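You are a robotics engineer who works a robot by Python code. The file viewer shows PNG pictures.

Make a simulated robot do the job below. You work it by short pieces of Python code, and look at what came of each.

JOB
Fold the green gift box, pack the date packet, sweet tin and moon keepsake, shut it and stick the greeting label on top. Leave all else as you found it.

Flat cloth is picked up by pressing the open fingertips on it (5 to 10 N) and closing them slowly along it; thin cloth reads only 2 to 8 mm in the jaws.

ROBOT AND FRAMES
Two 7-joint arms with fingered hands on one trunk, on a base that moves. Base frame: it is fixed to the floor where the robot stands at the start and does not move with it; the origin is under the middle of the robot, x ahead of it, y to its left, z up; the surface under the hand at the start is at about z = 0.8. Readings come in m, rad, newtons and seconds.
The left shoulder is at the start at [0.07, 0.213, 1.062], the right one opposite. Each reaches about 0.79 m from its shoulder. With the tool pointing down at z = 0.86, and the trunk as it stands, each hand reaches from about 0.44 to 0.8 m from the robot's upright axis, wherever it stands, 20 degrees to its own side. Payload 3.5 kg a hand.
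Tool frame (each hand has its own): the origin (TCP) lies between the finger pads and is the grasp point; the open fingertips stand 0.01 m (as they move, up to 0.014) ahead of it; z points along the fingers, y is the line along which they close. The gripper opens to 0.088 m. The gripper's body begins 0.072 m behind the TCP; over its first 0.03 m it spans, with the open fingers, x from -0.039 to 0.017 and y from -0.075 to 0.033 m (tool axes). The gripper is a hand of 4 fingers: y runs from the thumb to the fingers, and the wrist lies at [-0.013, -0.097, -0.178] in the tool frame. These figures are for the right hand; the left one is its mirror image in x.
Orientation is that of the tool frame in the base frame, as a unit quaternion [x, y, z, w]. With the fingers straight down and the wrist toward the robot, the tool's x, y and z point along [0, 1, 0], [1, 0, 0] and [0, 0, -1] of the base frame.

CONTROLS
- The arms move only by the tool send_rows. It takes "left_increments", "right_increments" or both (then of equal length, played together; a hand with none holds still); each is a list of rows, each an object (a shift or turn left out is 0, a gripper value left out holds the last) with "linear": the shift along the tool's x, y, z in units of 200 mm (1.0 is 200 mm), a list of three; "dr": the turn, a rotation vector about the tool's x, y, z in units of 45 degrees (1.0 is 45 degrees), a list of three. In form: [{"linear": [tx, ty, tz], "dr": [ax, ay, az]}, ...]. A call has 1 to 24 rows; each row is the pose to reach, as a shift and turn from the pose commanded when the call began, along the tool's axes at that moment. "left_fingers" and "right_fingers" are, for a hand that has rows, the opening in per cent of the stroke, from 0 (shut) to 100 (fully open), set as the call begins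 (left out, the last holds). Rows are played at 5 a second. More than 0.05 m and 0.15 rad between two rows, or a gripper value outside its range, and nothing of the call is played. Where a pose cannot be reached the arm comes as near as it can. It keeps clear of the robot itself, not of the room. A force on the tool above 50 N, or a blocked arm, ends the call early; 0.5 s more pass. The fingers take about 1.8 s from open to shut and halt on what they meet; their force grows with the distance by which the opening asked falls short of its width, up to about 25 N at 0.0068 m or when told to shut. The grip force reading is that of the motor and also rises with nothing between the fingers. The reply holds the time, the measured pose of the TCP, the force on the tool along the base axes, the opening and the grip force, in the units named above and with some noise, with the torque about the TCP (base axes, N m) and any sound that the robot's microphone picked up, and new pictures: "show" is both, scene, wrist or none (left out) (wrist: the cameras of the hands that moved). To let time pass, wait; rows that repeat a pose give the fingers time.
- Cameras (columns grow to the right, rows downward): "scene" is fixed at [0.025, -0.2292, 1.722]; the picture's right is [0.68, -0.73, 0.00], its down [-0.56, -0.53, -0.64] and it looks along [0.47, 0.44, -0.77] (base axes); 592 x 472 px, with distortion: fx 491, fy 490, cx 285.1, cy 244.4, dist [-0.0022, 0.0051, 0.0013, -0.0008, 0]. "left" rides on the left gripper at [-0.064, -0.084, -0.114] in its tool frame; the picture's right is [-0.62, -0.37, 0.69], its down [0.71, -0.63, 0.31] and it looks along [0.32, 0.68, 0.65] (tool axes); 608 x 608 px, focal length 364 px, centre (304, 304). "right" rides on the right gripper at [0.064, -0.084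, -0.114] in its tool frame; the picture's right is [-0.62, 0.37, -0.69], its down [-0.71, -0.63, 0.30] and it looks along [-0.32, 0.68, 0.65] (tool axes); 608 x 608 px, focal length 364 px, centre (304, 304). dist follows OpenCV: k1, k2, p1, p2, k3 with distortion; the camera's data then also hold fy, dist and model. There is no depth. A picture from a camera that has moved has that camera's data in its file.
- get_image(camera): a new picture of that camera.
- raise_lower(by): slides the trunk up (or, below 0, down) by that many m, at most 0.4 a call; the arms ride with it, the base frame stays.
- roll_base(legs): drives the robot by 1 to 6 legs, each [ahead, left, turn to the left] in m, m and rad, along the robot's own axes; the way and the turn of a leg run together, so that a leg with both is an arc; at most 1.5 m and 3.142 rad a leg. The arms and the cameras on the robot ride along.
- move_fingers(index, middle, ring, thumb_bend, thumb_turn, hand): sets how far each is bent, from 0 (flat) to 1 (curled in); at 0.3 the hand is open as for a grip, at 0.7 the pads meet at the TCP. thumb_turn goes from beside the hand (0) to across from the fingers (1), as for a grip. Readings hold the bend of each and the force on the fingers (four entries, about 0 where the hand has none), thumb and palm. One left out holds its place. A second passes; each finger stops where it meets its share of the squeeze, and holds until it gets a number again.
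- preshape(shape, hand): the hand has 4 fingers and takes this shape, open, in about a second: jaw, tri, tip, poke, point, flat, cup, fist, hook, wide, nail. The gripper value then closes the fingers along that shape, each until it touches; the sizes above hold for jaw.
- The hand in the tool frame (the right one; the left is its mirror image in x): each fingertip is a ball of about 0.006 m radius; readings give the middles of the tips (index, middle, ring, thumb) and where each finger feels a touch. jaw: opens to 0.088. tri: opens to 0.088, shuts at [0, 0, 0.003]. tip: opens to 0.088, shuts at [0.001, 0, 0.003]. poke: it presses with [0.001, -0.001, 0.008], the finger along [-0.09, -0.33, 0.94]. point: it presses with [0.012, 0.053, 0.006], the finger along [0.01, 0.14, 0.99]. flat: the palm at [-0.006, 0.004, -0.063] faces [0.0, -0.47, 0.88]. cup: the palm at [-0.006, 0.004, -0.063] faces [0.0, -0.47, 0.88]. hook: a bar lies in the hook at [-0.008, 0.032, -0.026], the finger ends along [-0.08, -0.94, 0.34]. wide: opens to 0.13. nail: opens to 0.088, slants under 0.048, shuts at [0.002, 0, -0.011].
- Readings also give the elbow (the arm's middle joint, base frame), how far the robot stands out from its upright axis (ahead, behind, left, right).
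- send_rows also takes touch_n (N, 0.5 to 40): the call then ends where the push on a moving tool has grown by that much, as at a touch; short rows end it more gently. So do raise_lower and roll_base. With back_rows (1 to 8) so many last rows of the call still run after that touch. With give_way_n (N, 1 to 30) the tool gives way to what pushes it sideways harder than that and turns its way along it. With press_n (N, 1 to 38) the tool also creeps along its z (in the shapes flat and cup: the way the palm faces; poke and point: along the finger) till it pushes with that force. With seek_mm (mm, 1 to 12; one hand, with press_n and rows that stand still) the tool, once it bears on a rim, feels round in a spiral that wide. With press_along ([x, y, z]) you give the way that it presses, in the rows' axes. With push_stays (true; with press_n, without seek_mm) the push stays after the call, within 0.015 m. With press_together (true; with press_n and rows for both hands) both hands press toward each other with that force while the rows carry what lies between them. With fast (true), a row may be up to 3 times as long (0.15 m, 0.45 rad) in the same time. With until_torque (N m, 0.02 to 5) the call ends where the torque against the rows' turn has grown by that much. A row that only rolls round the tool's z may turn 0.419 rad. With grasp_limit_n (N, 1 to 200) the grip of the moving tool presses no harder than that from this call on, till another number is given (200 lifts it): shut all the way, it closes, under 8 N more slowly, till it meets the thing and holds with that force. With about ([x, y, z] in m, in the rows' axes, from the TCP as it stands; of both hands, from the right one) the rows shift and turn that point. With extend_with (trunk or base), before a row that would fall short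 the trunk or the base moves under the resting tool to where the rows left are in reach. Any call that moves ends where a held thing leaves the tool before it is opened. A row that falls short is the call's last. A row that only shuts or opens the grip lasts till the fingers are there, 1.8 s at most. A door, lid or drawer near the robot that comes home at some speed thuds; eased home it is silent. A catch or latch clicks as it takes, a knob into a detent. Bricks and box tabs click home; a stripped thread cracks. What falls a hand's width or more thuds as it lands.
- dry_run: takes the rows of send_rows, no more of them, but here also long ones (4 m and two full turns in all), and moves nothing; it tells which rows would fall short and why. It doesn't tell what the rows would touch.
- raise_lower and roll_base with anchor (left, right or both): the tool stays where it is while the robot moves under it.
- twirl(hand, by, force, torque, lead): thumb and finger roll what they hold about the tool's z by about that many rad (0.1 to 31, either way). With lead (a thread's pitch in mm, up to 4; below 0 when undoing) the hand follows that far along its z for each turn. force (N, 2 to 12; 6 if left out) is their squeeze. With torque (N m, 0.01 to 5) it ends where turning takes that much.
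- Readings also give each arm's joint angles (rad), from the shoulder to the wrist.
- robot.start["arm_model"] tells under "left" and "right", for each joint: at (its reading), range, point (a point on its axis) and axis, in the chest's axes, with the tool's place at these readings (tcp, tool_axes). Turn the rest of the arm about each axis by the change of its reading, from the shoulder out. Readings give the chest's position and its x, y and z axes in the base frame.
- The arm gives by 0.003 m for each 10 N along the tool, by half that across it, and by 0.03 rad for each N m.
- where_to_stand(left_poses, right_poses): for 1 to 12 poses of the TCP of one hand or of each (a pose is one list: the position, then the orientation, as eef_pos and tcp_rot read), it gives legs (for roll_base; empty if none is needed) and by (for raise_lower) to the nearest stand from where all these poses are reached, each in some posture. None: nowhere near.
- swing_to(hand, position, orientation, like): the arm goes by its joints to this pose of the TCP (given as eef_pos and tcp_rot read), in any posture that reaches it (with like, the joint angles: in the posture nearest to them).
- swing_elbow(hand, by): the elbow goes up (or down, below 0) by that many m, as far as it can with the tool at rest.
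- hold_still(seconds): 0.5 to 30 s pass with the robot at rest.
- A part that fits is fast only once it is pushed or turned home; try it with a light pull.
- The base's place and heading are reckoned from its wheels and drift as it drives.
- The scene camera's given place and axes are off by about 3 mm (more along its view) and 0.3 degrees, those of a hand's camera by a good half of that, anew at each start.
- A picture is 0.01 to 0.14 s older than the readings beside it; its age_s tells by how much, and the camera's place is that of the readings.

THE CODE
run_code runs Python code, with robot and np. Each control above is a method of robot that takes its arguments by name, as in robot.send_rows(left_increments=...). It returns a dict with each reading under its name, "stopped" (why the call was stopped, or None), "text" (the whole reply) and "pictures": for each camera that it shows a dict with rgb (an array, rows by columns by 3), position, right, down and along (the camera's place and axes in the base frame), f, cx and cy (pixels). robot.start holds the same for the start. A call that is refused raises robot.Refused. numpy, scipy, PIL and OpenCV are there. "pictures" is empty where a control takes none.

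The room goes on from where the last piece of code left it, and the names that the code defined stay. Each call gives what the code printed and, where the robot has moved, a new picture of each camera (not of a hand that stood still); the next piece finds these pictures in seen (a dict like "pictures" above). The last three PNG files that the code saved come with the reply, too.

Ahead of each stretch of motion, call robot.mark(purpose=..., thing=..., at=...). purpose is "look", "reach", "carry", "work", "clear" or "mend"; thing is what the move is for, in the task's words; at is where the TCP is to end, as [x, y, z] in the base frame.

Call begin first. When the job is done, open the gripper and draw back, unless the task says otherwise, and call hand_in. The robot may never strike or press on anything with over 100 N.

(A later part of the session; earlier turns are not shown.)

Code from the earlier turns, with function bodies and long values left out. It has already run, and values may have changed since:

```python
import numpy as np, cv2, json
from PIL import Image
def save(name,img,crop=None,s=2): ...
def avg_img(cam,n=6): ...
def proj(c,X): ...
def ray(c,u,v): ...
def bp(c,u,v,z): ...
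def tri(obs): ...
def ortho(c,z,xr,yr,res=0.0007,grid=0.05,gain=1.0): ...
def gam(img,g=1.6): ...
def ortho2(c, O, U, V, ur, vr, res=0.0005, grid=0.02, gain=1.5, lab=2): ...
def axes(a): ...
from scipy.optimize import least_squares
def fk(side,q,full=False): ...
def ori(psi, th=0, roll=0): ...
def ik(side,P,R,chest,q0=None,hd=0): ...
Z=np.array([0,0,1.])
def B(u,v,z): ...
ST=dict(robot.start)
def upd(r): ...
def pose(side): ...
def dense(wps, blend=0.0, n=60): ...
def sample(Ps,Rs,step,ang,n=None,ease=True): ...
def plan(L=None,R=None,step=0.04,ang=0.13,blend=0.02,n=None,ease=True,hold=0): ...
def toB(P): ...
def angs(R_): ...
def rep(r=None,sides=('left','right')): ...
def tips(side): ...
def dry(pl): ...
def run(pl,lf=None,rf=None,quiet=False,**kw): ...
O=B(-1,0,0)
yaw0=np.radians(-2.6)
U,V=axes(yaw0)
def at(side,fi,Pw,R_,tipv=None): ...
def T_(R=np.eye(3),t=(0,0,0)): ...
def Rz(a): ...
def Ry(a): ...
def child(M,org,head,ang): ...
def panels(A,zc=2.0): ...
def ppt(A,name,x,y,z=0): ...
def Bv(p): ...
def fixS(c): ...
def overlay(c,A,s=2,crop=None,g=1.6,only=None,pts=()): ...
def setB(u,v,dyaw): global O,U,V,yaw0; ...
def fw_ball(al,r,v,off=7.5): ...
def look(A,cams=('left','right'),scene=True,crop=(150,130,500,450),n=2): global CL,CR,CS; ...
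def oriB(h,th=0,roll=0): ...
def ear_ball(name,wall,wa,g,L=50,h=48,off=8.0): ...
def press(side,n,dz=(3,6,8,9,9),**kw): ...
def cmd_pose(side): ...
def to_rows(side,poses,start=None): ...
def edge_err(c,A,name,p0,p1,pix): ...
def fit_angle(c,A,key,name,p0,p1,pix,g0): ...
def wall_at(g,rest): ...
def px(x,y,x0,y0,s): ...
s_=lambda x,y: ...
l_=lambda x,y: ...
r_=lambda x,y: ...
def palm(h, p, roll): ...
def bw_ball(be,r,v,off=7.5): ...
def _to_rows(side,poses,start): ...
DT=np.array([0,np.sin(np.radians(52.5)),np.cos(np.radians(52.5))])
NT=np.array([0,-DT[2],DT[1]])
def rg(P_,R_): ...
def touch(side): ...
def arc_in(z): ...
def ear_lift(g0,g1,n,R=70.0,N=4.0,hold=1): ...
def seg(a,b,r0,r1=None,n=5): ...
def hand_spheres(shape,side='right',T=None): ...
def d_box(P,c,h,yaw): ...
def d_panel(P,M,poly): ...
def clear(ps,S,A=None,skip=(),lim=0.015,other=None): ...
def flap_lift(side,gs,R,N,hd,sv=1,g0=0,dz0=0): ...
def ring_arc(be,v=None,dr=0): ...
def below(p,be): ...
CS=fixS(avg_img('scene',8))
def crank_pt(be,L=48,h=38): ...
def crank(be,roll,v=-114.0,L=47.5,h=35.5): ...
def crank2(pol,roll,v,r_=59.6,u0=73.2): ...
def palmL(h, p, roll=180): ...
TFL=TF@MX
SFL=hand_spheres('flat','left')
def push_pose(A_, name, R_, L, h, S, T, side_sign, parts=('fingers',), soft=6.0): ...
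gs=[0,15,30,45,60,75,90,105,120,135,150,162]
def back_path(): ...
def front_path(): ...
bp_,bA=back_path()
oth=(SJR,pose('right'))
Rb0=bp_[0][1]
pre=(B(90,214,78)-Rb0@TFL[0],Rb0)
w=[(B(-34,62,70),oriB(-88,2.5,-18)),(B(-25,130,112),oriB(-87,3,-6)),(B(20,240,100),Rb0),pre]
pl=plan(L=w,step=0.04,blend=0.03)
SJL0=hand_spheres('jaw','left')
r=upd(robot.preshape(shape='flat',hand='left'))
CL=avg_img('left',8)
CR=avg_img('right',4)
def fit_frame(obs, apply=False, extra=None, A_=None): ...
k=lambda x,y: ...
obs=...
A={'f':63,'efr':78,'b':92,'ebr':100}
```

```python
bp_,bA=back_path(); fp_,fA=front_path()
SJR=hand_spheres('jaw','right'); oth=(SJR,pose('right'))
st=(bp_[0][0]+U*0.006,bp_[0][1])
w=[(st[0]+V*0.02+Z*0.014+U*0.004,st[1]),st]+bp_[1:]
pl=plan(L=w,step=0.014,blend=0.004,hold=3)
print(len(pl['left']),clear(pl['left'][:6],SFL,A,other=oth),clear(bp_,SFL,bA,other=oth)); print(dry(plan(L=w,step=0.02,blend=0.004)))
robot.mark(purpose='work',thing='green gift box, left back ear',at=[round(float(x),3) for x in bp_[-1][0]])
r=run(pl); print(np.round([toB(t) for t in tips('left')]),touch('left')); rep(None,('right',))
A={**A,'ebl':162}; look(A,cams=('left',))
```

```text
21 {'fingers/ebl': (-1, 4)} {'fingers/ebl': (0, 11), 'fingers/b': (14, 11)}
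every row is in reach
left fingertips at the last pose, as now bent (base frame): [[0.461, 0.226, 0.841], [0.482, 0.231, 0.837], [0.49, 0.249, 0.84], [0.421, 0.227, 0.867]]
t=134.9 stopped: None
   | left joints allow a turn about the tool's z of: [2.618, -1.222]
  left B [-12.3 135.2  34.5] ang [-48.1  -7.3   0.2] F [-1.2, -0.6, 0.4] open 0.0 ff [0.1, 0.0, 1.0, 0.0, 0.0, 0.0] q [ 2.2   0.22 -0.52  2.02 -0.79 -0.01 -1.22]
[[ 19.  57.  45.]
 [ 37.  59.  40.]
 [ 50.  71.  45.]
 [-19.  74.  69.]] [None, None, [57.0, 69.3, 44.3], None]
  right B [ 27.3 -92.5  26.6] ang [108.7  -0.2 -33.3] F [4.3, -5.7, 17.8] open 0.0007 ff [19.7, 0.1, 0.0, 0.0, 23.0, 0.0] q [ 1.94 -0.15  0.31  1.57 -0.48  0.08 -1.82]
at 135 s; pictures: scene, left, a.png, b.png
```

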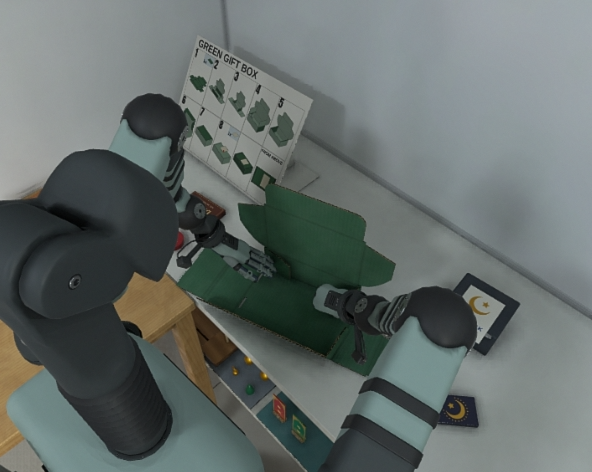

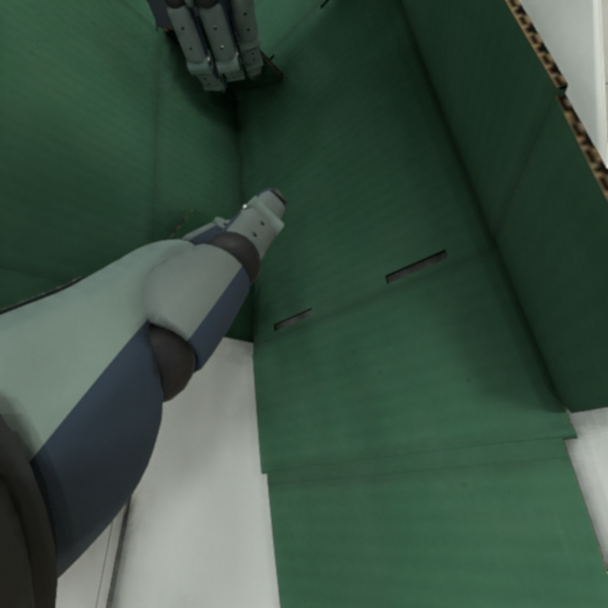

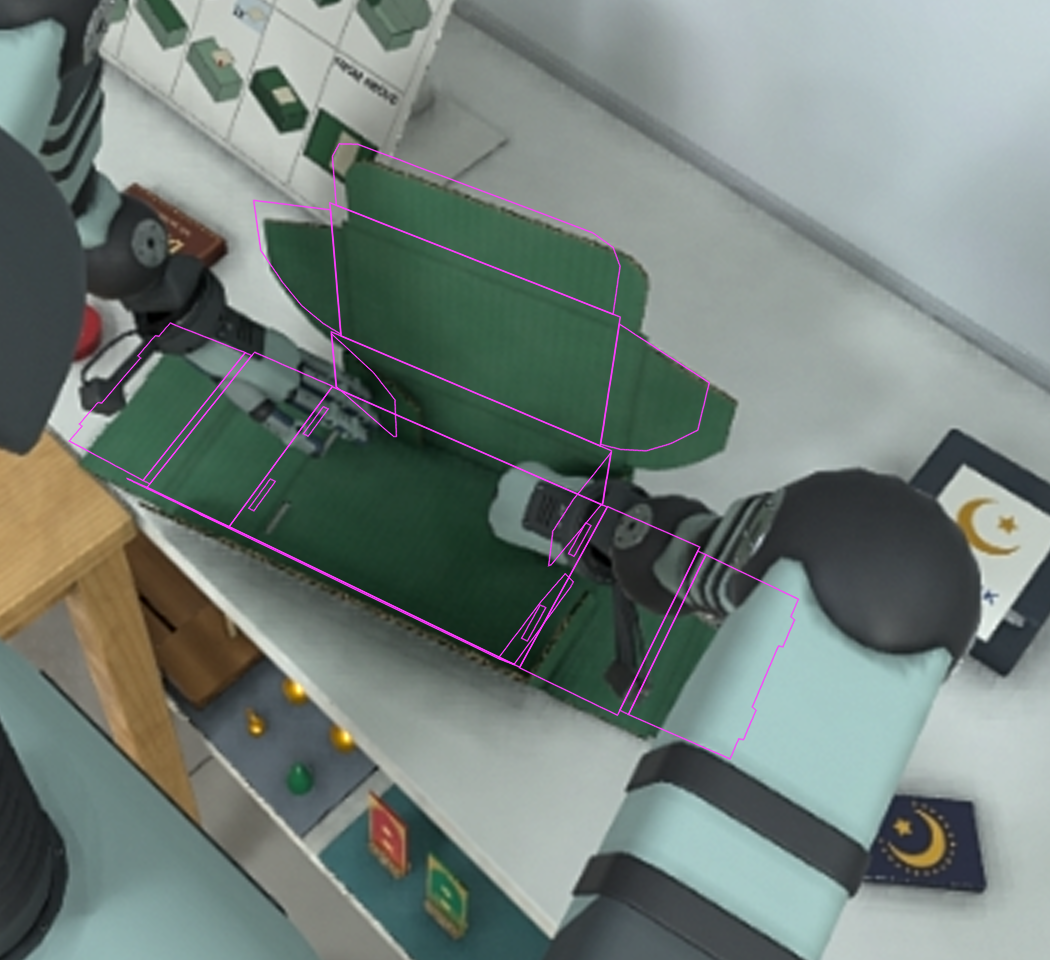

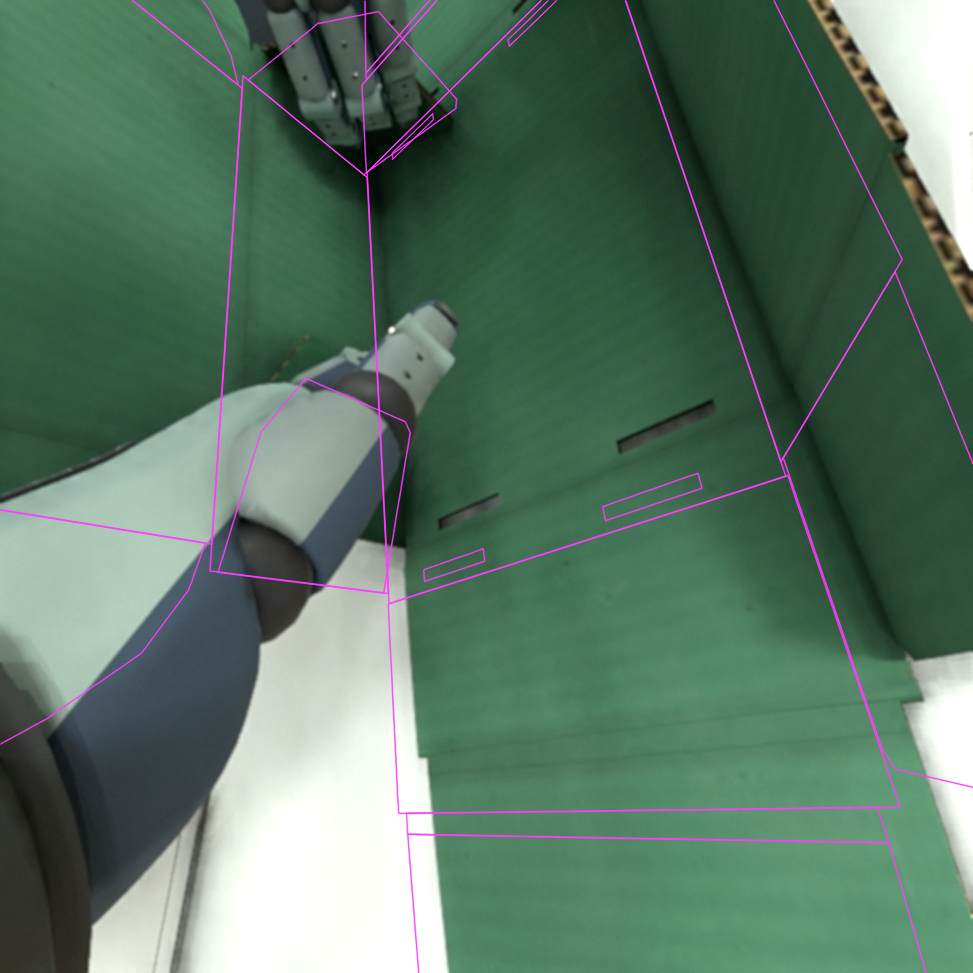

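```python
CR=avg_img('right',3)
obs=[(CL,k(923,700),(-75,191.5,3)),(CL,k(419,758),(75,191.5,3)),(CL,k(714,407),(-54,112.2,3)),(CL,k(618,446),(-24,112.2,3)),(CL,k(499,499),(24,112.2,3)),(CL,k(440,525),(54,112.2,3))]
x=fit_frame(obs,True)
A={'f':63,'efr':78,'b':92,'ebr':120,'ebl':155}
look(A); rep(); print(touch('right'),touch('left'))
```

```text
du,dv,dyaw [ -7.62 -17.98   0.95] res mm [[0.4, -0.2], [-0.9, 0.0], [0.4, -0.3], [0.4, 0.3], [-0.3, -0.0], [-0.9, 0.0]]
O [0.4581 0.1435 0.8   ] yaw 15.29416998956891
  left B [ -2.2 153.3  34.5] ang [-48.1  -7.3   0.2] F [-1.2, -0.6, 0.4] open 0.0 ff [0.1, 0.0, 1.0, 0.0, 0.0, 0.0] q [ 2.2   0.22 -0.52  2.02 -0.79 -0.01 -1.22]
  right B [ 33.7 -75.1  26.6] ang [108.7  -0.2 -33.3] F [4.3, -5.7, 17.8] open 0.0007 ff [19.7, 0.1, 0.0, 0.0, 23.0, 0.0] q [ 1.94 -0.15  0.31  1.57 -0.48  0.08 -1.82]
[[29.3, -84.6, 24.1], None, None, [35.3, -92.5, 23.8]] [None, None, [66.1, 86.2, 44.3], None]
at 135 s; pictures: a.png, b.png, c.png
```

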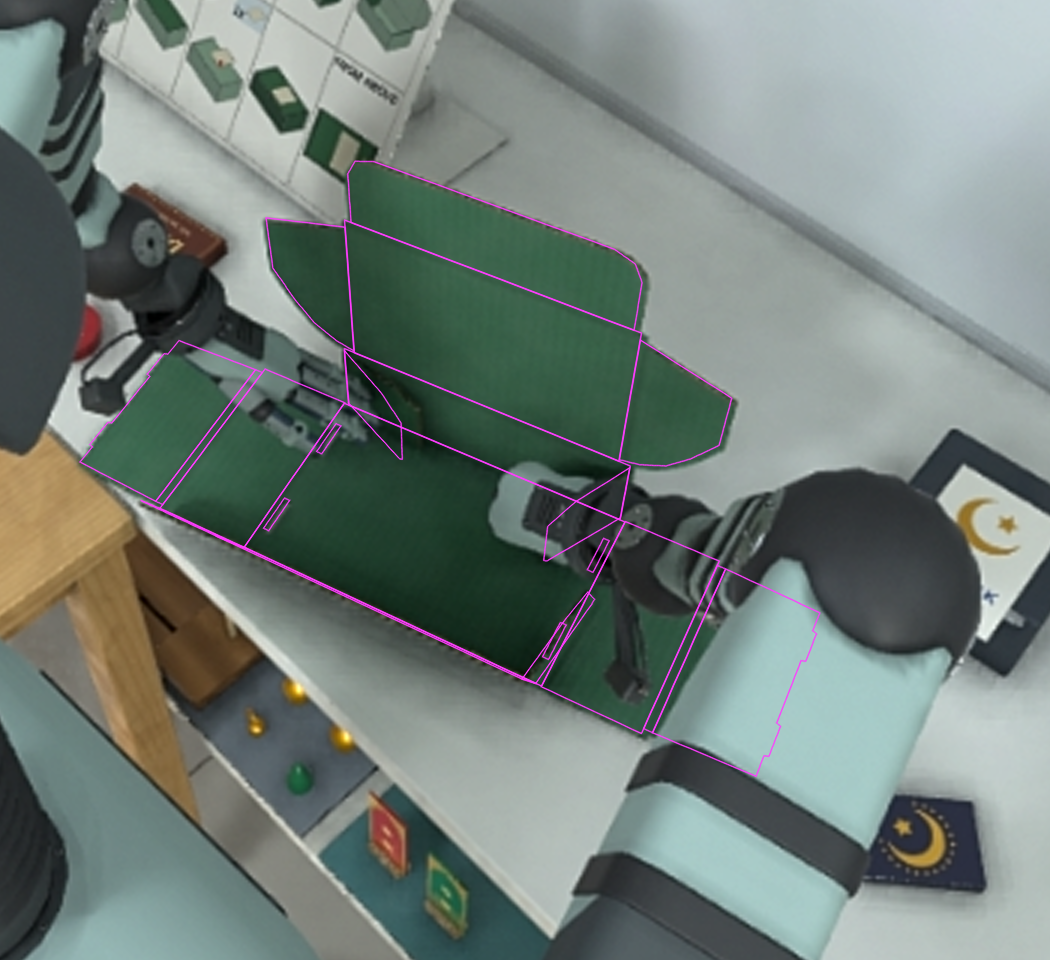

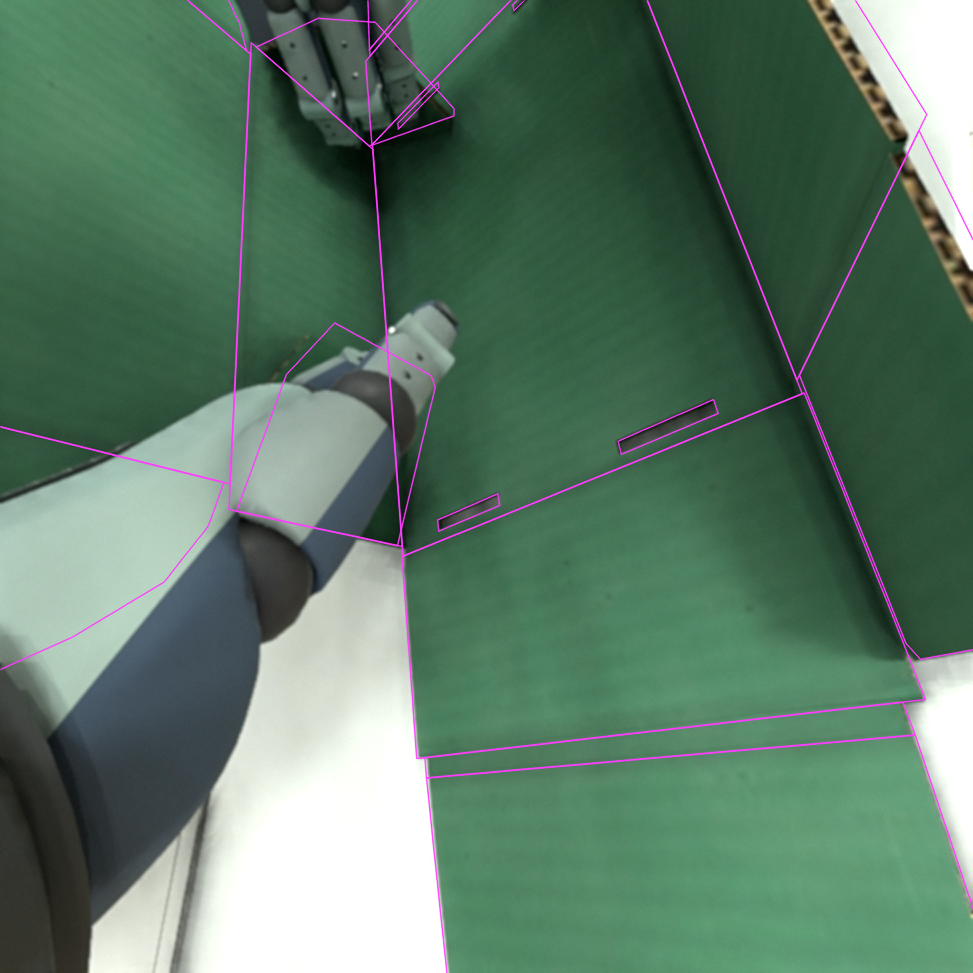

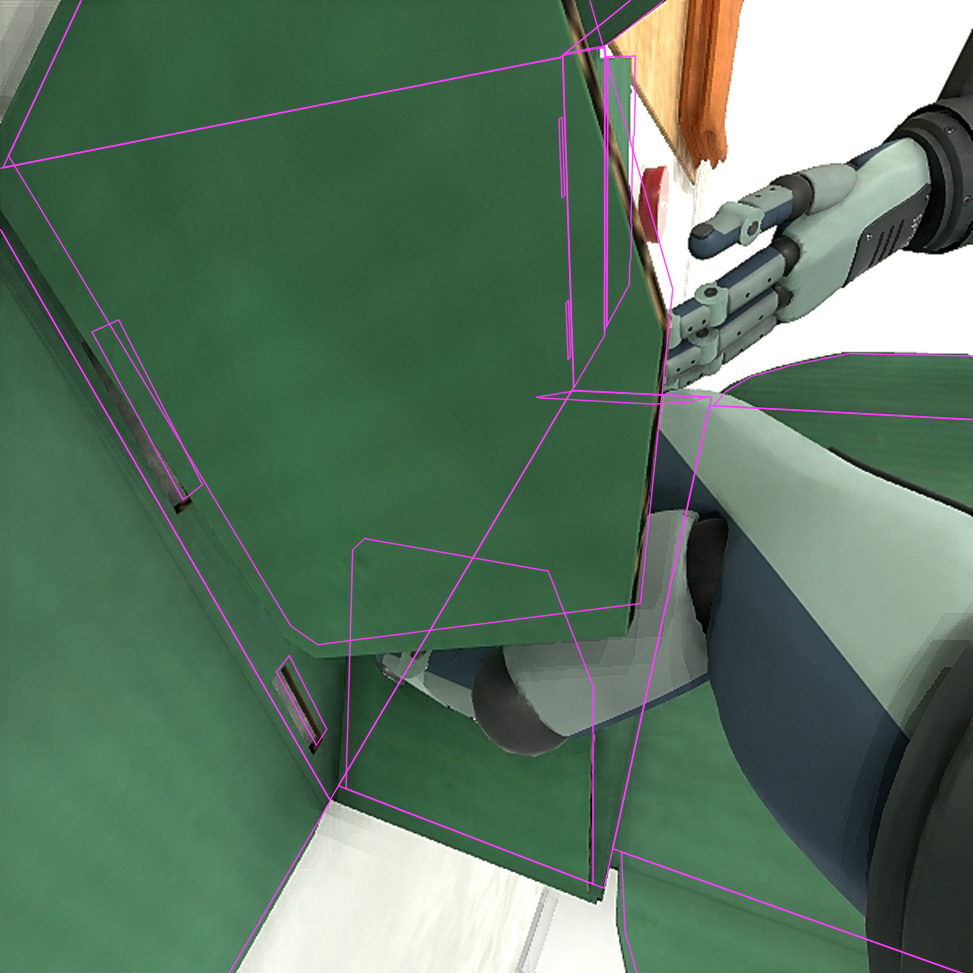

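```python
A={'f':66,'efr':78,'b':92,'ebr':120,'ebl':88}
def front_path():
    out=[];As=[]
    for g in gs:
        A_={**A,'efl':g,'f':66+3*np.cos(np.radians(g))*min(1,g/30)}; R_=palmL(np.interp(g,[0,90,162],[-72,-82,-90]),np.interp(g,[0,90,162],[42,45,48]))
        out.append(push_pose(A_,'efl',R_,np.interp(g,[0,162],[52,50]),44,SFL,TFL,1)); As.append(A_)
    return out,As
gs=[0,15,30,45,60,75,90,105,120,135,150,165]
fp_,fA=front_path()
lt=lambda i,p,R_:(B(*p)-R_@TFL[i],R_)
R0f=fp_[0][1]
tr=[lt(2,(30,100,88),palmL(-66,45)),lt(2,(-95,165,90),R0f),lt(2,(-120,168,62),R0f),(fp_[0][0]-U*0.007-Z*0.001,R0f)]
pl1=plan(L=tr,step=0.035,blend=0.012)
SJR=hand_spheres('jaw','right'); oth=(SJR,pose('right'))
print(len(pl1['left']),clear(pl1['left'][3:],SFL,A,other=oth),clear(fp_,SFL,fA,other=oth))
def plan_from(p0,wps,step,ang=0.13,blend=0.0,ease=True):
    return sample(*dense([p0]+list(wps),blend),step,ang,None,ease)[0]
p2=plan_from(tr[-1],fp_[1:],0.014,blend=0.004)
Rh=palmL(-90,12)
CT=TFL[0]-DT*0.016   # contact place on the index finger
preh=(B(-58,122,104)-Rh@CT,Rh)
p3=plan_from(fp_[-1],[lt(0,(-55,85,98),palmL(-90,38)),preh],0.03,blend=0.012)
A2={**A,'efl':86}
print(len(p2),len(p3),clear(p3[3:],SFL,A2,other=oth))
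full={'left':pl1['left']+p2+[p2[-1]]*3+p3}
print(dry({'left':full['left'][::2]}))
```

```text
9 {'fingers/efl': (6, 5)} {'fingers/efl': (-1, 0), 'thumb/f': (4, 11), 'thumb/efl': (4, 11), 'fingers/f': (13, 11)}
14 6 {}
every row is in reach
left fingertips at the last pose, as now bent (base frame): [[0.378, 0.227, 0.9], [0.397, 0.223, 0.899], [0.414, 0.235, 0.899], [0.343, 0.257, 0.905]]
at 135 s; pictures: scene
```

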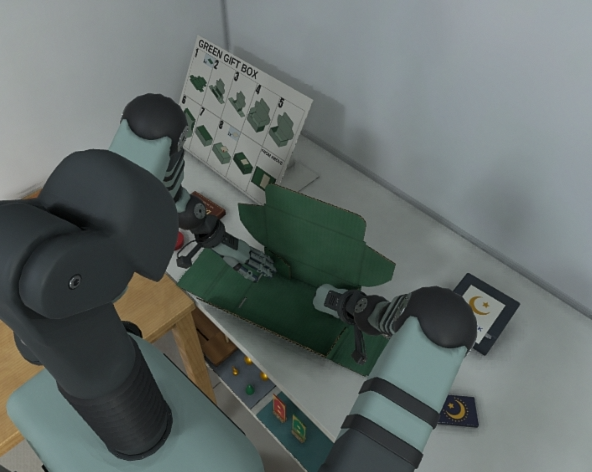

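```python
tr=[lt(2,(30,100,90),palmL(-66,45)),lt(2,(-103,165,97),R0f),lt(2,(-121,168,62),R0f),(fp_[0][0]-U*0.007-Z*0.001,R0f)]
pl1=plan(L=tr,step=0.035,blend=0.012)
robot.mark(purpose='reach',thing='green gift box, left front ear',at=[round(float(x),3) for x in tr[-1][0]])
r=run(pl1,quiet=True); print(r['stopped'],np.round([toB(t) for t in tips('left')]),touch('left'))
if not r['stopped']:
    robot.mark(purpose='work',thing='green gift box, left front ear',at=[round(float(x),3) for x in fp_[-1][0]])
    r=run({'left':p2+[p2[-1]]*3}); print(np.round([toB(t) for t in tips('left')]),touch('left')); rep(None,('right',))
look({**A,'efl':165,'f':63},cams=('left',))
```

```text
None [[-139.  155.   40.]
 [-121.  153.   34.]
 [-103.  164.   40.]
 [-173.  179.   62.]] [None, [-119.1, 165.9, 52.5], [-105.6, 164.1, 38.4], None]
t=140.8 stopped: None
   | left joints allow a turn about the tool's z of: [1.745, -1.047]
  left B [-68.  152.8  45.2] ang [-74.5 -10.8  -0.4] F [0.3, 0.5, 0.4] open 0.0 ff [0.5, 0.0, 0.0, 0.0, 0.1, 0.0] q [ 2.28  0.17 -0.54  2.18 -0.76 -0.19 -1.68]
[[ -77.   68.   51.]
 [ -59.   62.   44.]
 [ -41.   72.   47.]
 [-101.   99.   77.]] [[-81.4, 62.1, 49.5], None, None, None]
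  right B [ 31.  -72.5  25.1] ang [108.8   0.  -33.1] F [1.3, -2.8, 17.7] open 0.001 ff [18.7, 0.7, 0.1, 0.1, 21.0, 0.1] q [ 1.94 -0.15  0.31  1.58 -0.48  0.08 -1.82]
at 141 s; pictures: scene, left, a.png, b.png
```

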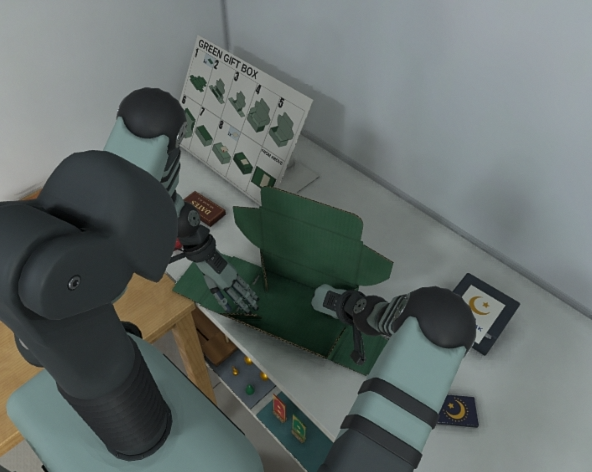

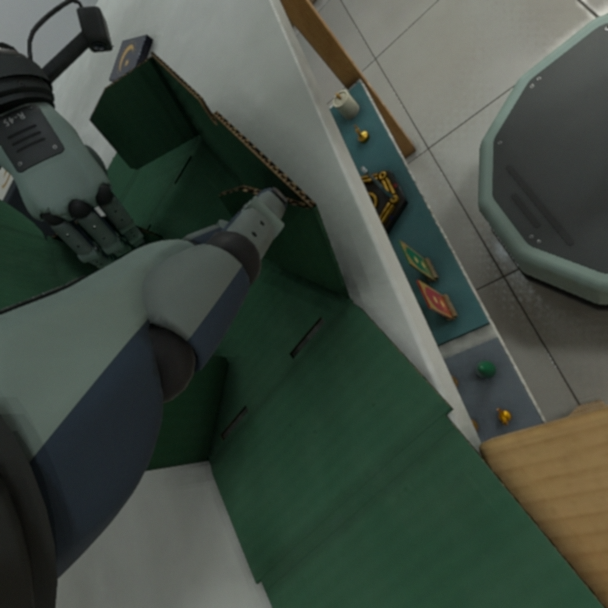

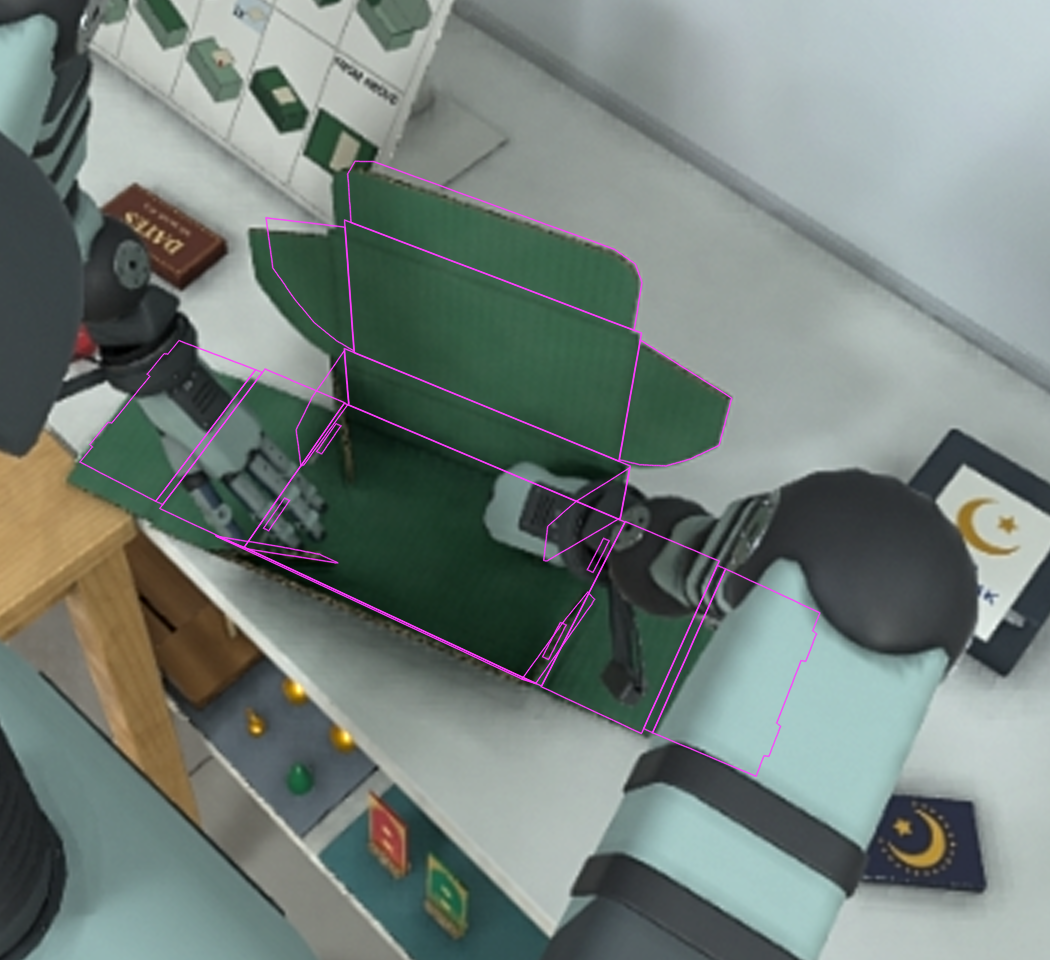

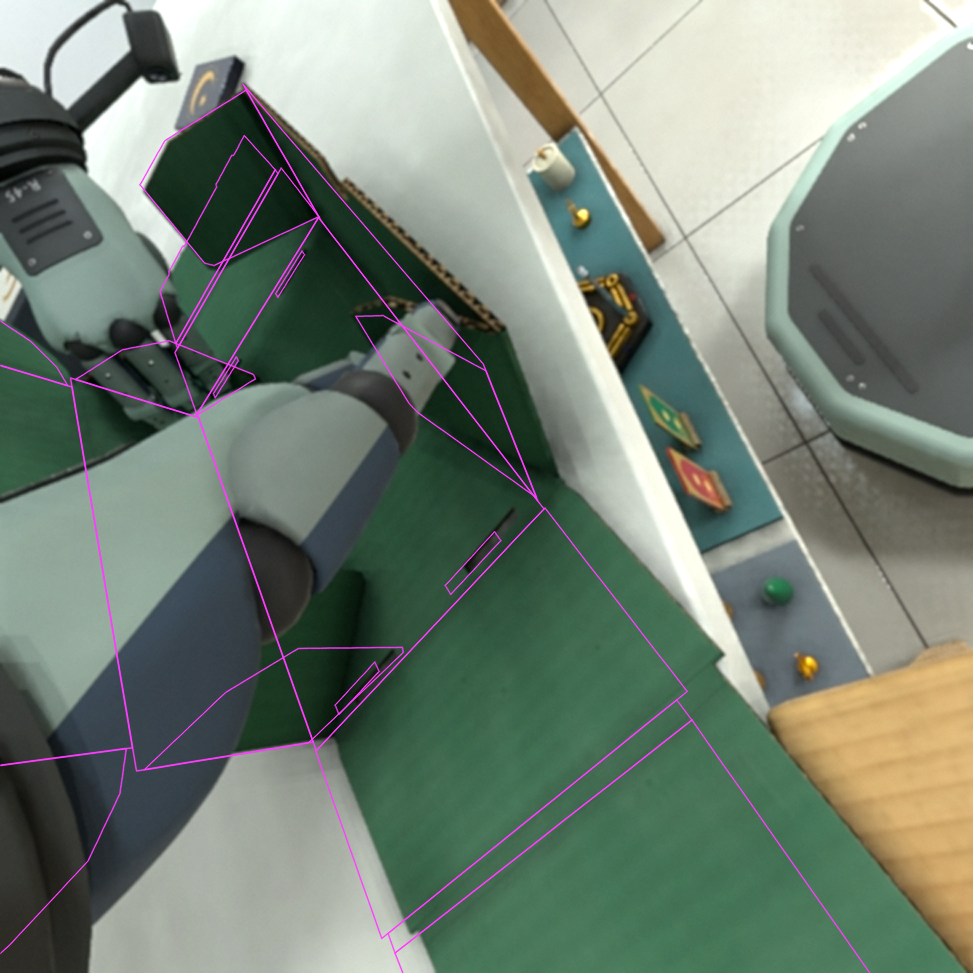

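```python
obs=[(CL,k(722,655),(-75,191.5,3)),(CL,k(410,933),(75,191.5,3)),(CL,k(514,510),(-54,112.2,3)),(CL,k(467,571),(-24,112.2,3)),(CL,k(395,651),(24,112.2,3)),(CL,k(335,739),(75,118.5,3))]
x=fit_frame(obs,True)
def fit_pts(A_,keys,obs):
    def res(x):
        A2={**A_,**dict(zip(keys,x))}; out=[]
        for cam,pix,name,p in obs:
            W=Bv(ppt(A2,name,*p)); dist=(W-cam['position'])@cam['along']
            out+=list((proj(cam,W)-np.array(pix))*dist/cam['f']*1000)
        return out
    s=least_squares(res,[A_.get(k_,0) for k_ in keys]); print(dict(zip(keys,np.round(s.x,1))),np.round(np.reshape(s.fun,(-1,2)),1).tolist()); return {**A_,**dict(zip(keys,s.x))}
Af=fit_pts({**A,'efl':150,'ebl':120},['f','efl','ebl'],[(CL,k(503,325),'f',(72.5,-114.5,0)),(CL,k(354,310),'efl',(69.5,54,0)),(CL,k(364,577),'ebl',(68.5,-4,0))])
Image.fromarray(overlay(CL,Af,1.6)).save('b.png'); Image.fromarray(overlay(CS,Af,3,(150,130,500,450),1.4)).save('a.png'); rep(); print(touch('left'),touch('right'))
```

```text
du,dv,dyaw [-8.03  1.14  1.99] res mm [[0.1, -0.3], [-0.3, -1.0], [1.1, 0.5], [-0.0, -0.7], [0.0, 0.4], [-0.7, 1.5]]
O [0.4501 0.1425 0.8   ] yaw 17.283883121464136
{'f': np.float64(64.7), 'efl': np.float64(159.0), 'ebl': np.float64(124.7)} [[0.1, 0.2], [-0.0, -0.0], [0.5, -1.4]]
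  left B [-54.7 153.7  45.2] ang [-74.5 -10.8  -0.4] F [0.3, 0.5, 0.4] open 0.0 ff [0.5, 0.0, 0.0, 0.0, 0.1, 0.0] q [ 2.28  0.17 -0.54  2.18 -0.76 -0.19 -1.68]
  right B [ 36.5 -75.   25.1] ang [108.8   0.  -33.1] F [1.3, -2.8, 17.7] open 0.001 ff [18.7, 0.7, 0.1, 0.1, 21.0, 0.1] q [ 1.94 -0.15  0.31  1.58 -0.48  0.08 -1.82]
[[-71.2, 63.5, 49.5], None, None, None] [[31.7, -84.7, 22.6], [40.7, -89.3, 30.7], None, [37.4, -90.9, 22.5]]
at 141 s; pictures: b.png, a.png
```

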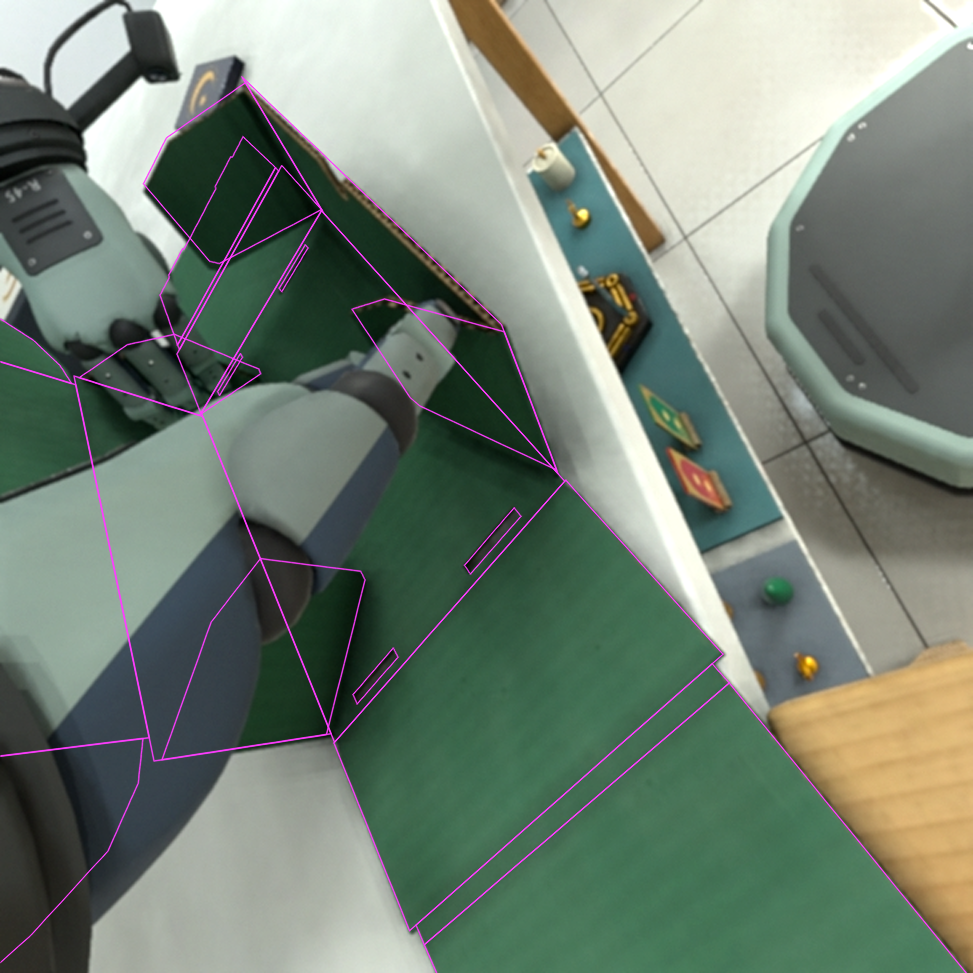

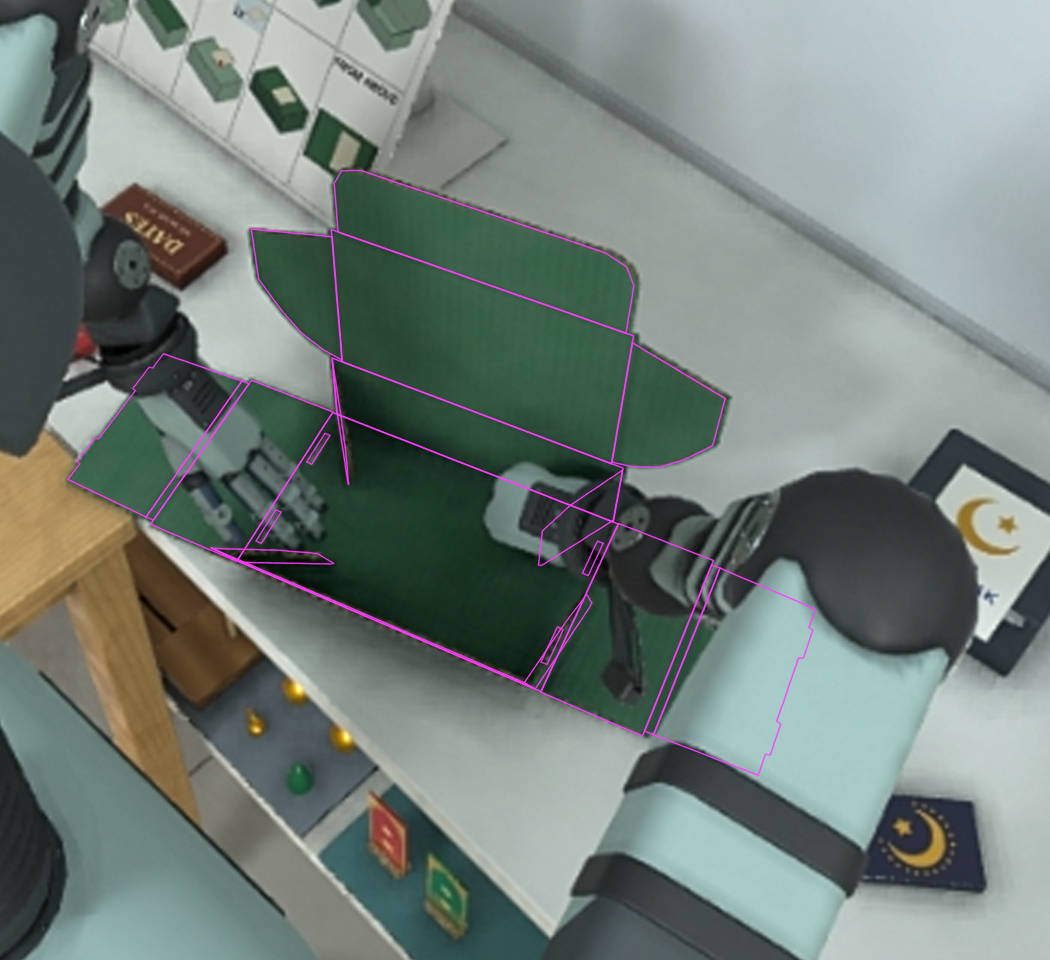

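```python
A={'f':65,'efr':78,'b':92,'ebr':124,'ebl':125,'efl':86}
Rh=palmL(-100,12,175.5)
CT=TFL[0]-DT*0.019+NT*0.0068+np.array([-0.0055,0,0])   # outer lower edge of the index finger, 19 mm behind its tip
c0=ppt(A,'efl',59,59.4); print('landing',c0, 'final',ppt({'f':87,'efl':112},'efl',59,59.4))
preh=(Bv(c0+[-1,0,14])-Rh@CT,Rh)
pl=plan(L=[lt(0,(-52,84,97),palmL(-94,36)),preh],step=0.03,blend=0.012)
print(len(pl['left']),clear(pl['left'][3:],SFL,A,other=oth)); print(dry(pl))
robot.mark(purpose='reach',thing='green gift box, tops of the left ears',at=[round(float(x),3) for x in preh[0]])
r=run(pl); print(np.round([toB(t) for t in tips('left')]),touch('left')); rep(None,('right',))
look(A)
```

```text
landing [-46.2616 118.6156  80.7084] final [-22.9799  92.3982  64.1816]
6 {'fingers/efl': (14, 2)}
every row is in reach
left fingertips at the last pose, as now bent (base frame): [[0.377, 0.221, 0.897], [0.397, 0.216, 0.894], [0.413, 0.227, 0.89], [0.348, 0.258, 0.901]]
t=142.5 stopped: None
   | left joints allow a turn about the tool's z of: [1.745, -5.585]
  left B [-29.7 160.9  41. ] ang [-82.   25.3  -4.4] F [1.0, -0.3, 0.4] open 0.0 ff [0.0, 0.0, 0.1, 0.0, 0.1, 0.1] q [ 1.99  0.8  -0.31  1.62 -1.13 -0.76 -1.62]
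[[-46.  98.  94.]
 [-29.  86.  93.]
 [-10.  92.  91.]
 [-63. 142. 100.]] [[-50.3, 92.8, 98.9], None, None, None]
  right B [ 36.5 -75.   25. ] ang [108.8   0.  -33.1] F [1.3, -2.2, 16.8] open 0.001 ff [18.9, 0.7, 0.1, 0.0, 21.2, 0.0] q [ 1.94 -0.15  0.31  1.58 -0.48  0.07 -1.82]
at 143 s; pictures: scene, left, a.png, b.png, c.png
```

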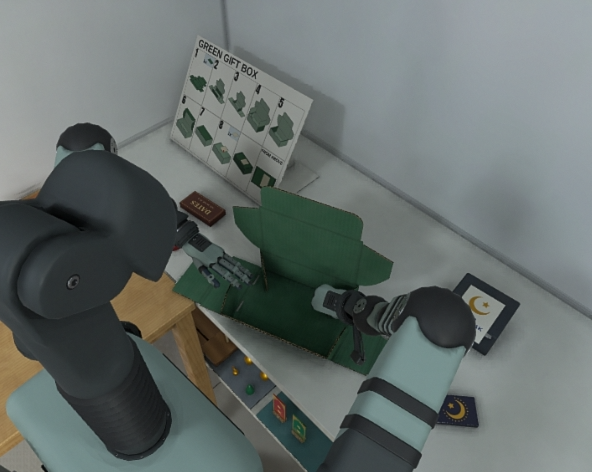

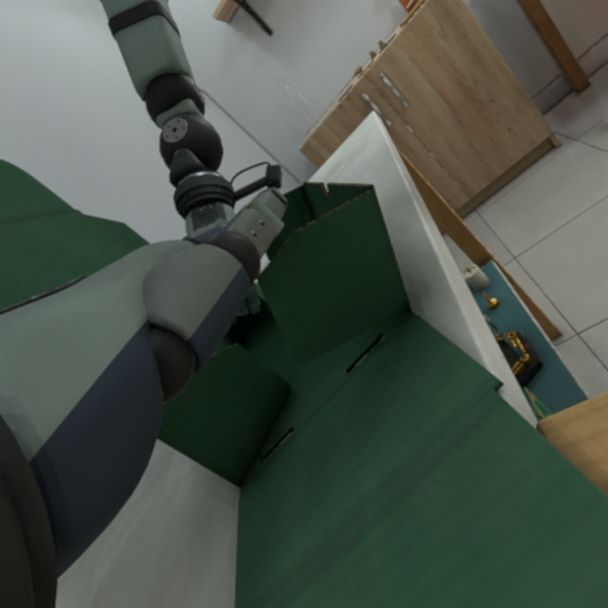

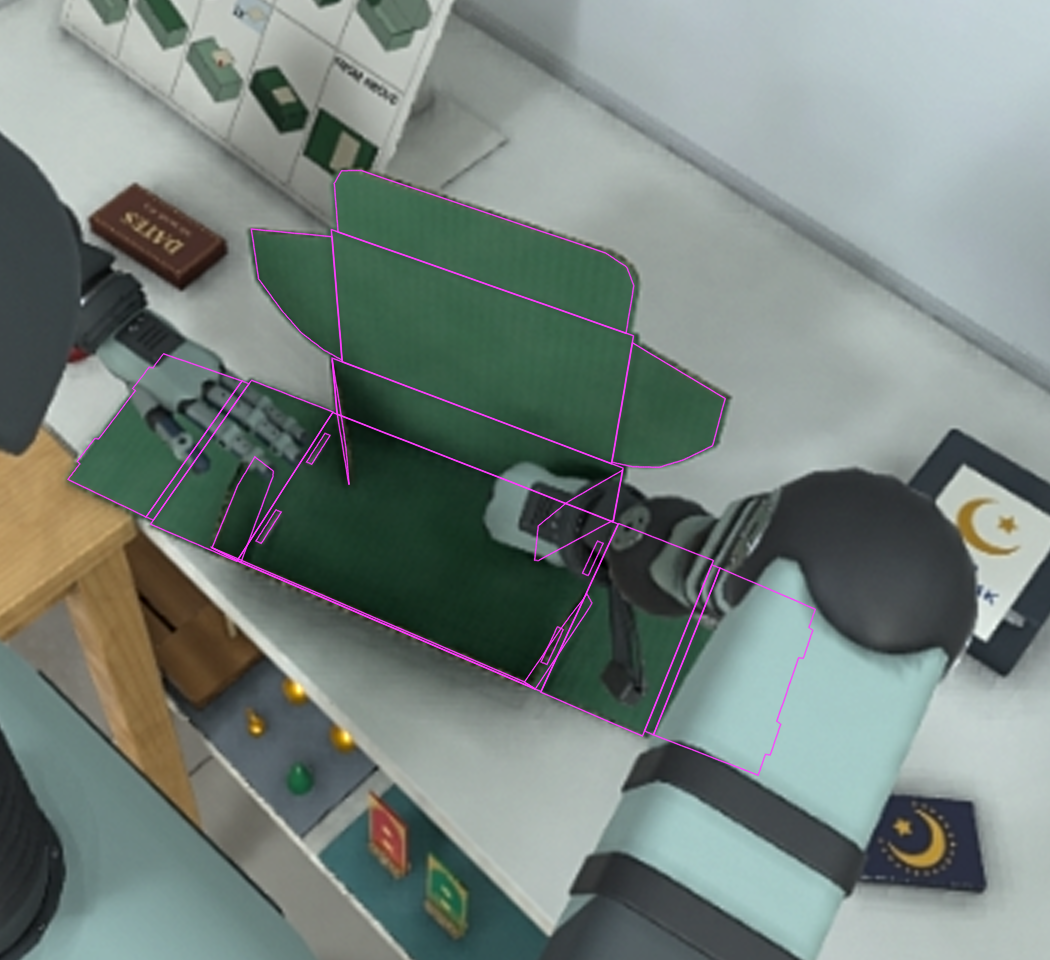

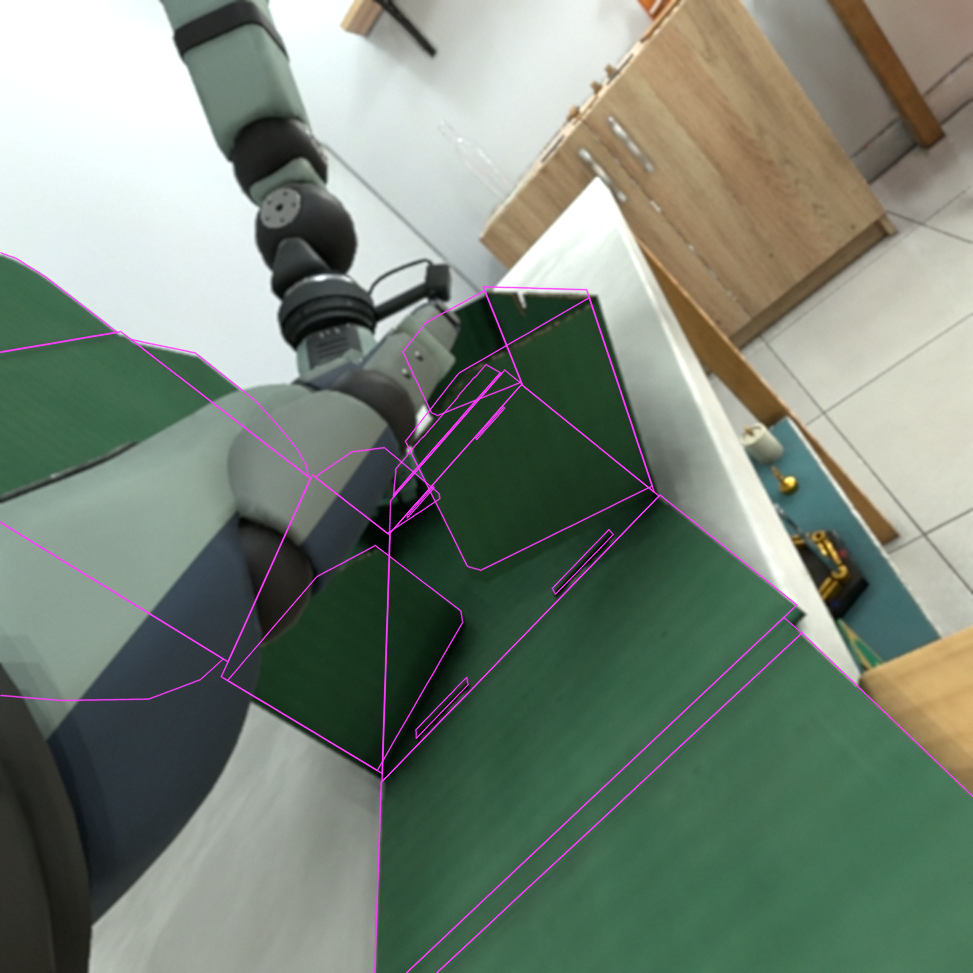

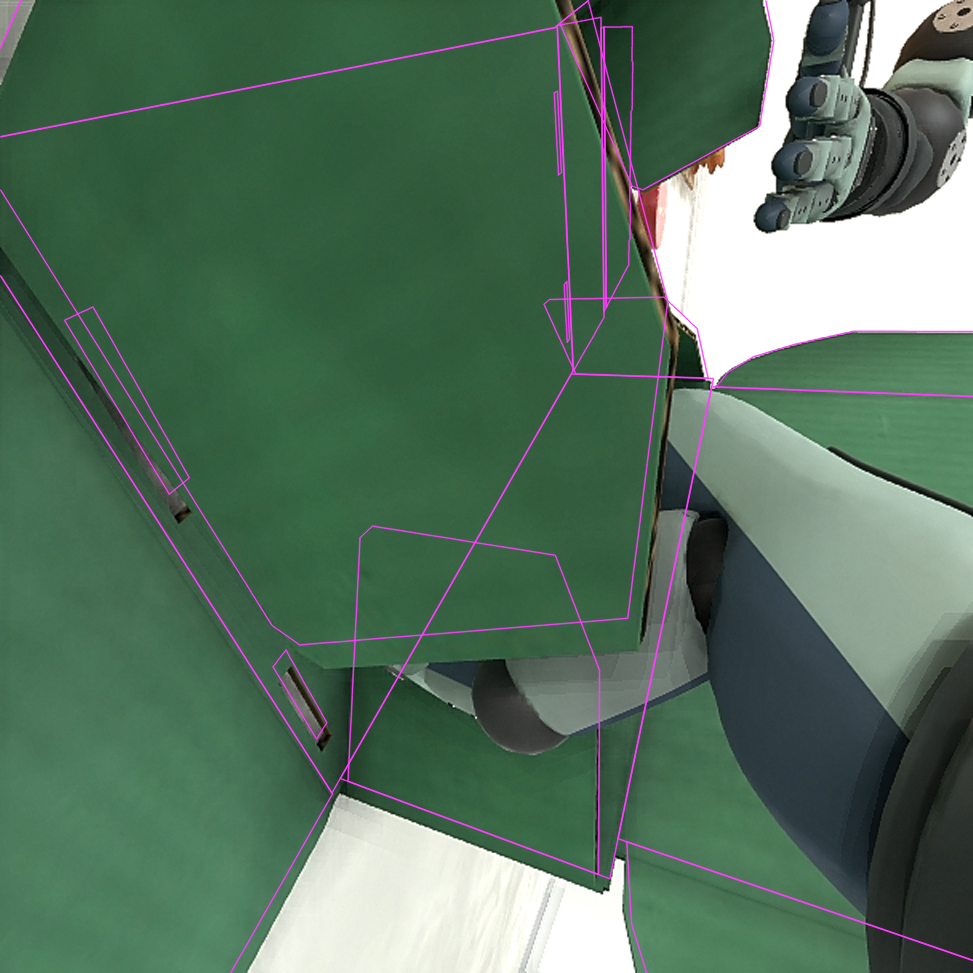

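```python
SJR=hand_spheres('jaw','right'); oth=(SJR,pose('right'))
for f_ in (65,75,82,88): print(f_,clear([pose('right')],SJR,{**A,'f':f_},skip=('base','ebr')))
fs=np.linspace(65,87.5,7); gg=np.interp(fs,[65,69,87.5],[86,88,112])
sw=[(Bv(ppt({'f':f_,'efl':g_},'efl',59,59.4))-Rh@CT,Rh) for f_,g_ in zip(fs,gg)]
for (P_,R_),f_,g_ in zip(sw,fs,gg):
    print(round(f_),np.round(toB(P_+R_@CT),1),clear([(P_,R_)],SFL,{**A,'f':f_,'efl':g_},other=oth))
print(dry(plan(L=sw,step=0.01)))
print(np.round(np.array(ST['left_fingertips'])*1000,1),np.round(toB(preh[0]),1))
```

```text
65 {'fingers/b': (10, 0)}
75 {'fingers/b': (10, 0)}
82 {'fingers/b': (10, 0)}
88 {'fingers/b': (10, 0)}
65 [-46.3 118.6  80.7] {'fingers/efl': (1, 0)}
69 [-41.1 116.7  78.7] {'fingers/efl': (1, 0), 'thumb/efl': (14, 0)}
72 [-36.1 111.9  76.4] {'fingers/efl': (2, 0), 'thumb/efl': (13, 0)}
76 [-31.8 106.9  73.6] {'fingers/efl': (2, 0), 'fingers/ebl': (14, 0), 'thumb/efl': (12, 0)}
80 [-28.  102.   70.5] {'fingers/efl': (2, 0), 'fingers/ebl': (9, 0), 'thumb/efl': (10, 0)}
84 [-24.9  97.1  67.2] {'fingers/efl': (3, 0), 'fingers/ebl': (5, 0), 'thumb/efl': (8, 0)}
88 [-22.4  92.4  63.7] {'fingers/efl': (3, 0), 'fingers/ebl': (1, 0), 'thumb/efl': (7, 0)}
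every row is in reach
left fingertips at the last pose, as now bent (base frame): [[0.41, 0.204, 0.865], [0.43, 0.198, 0.864], [0.446, 0.208, 0.861], [0.38, 0.239, 0.87]]
[[-10.   80.9 -19.5]
 [  8.6  89.4 -15.5]
 [ 27.   81.1 -18.8]
 [-33.7  46.4 -41. ]] [-29.  160.2  41.9]
at 143 s; pictures: scene
```

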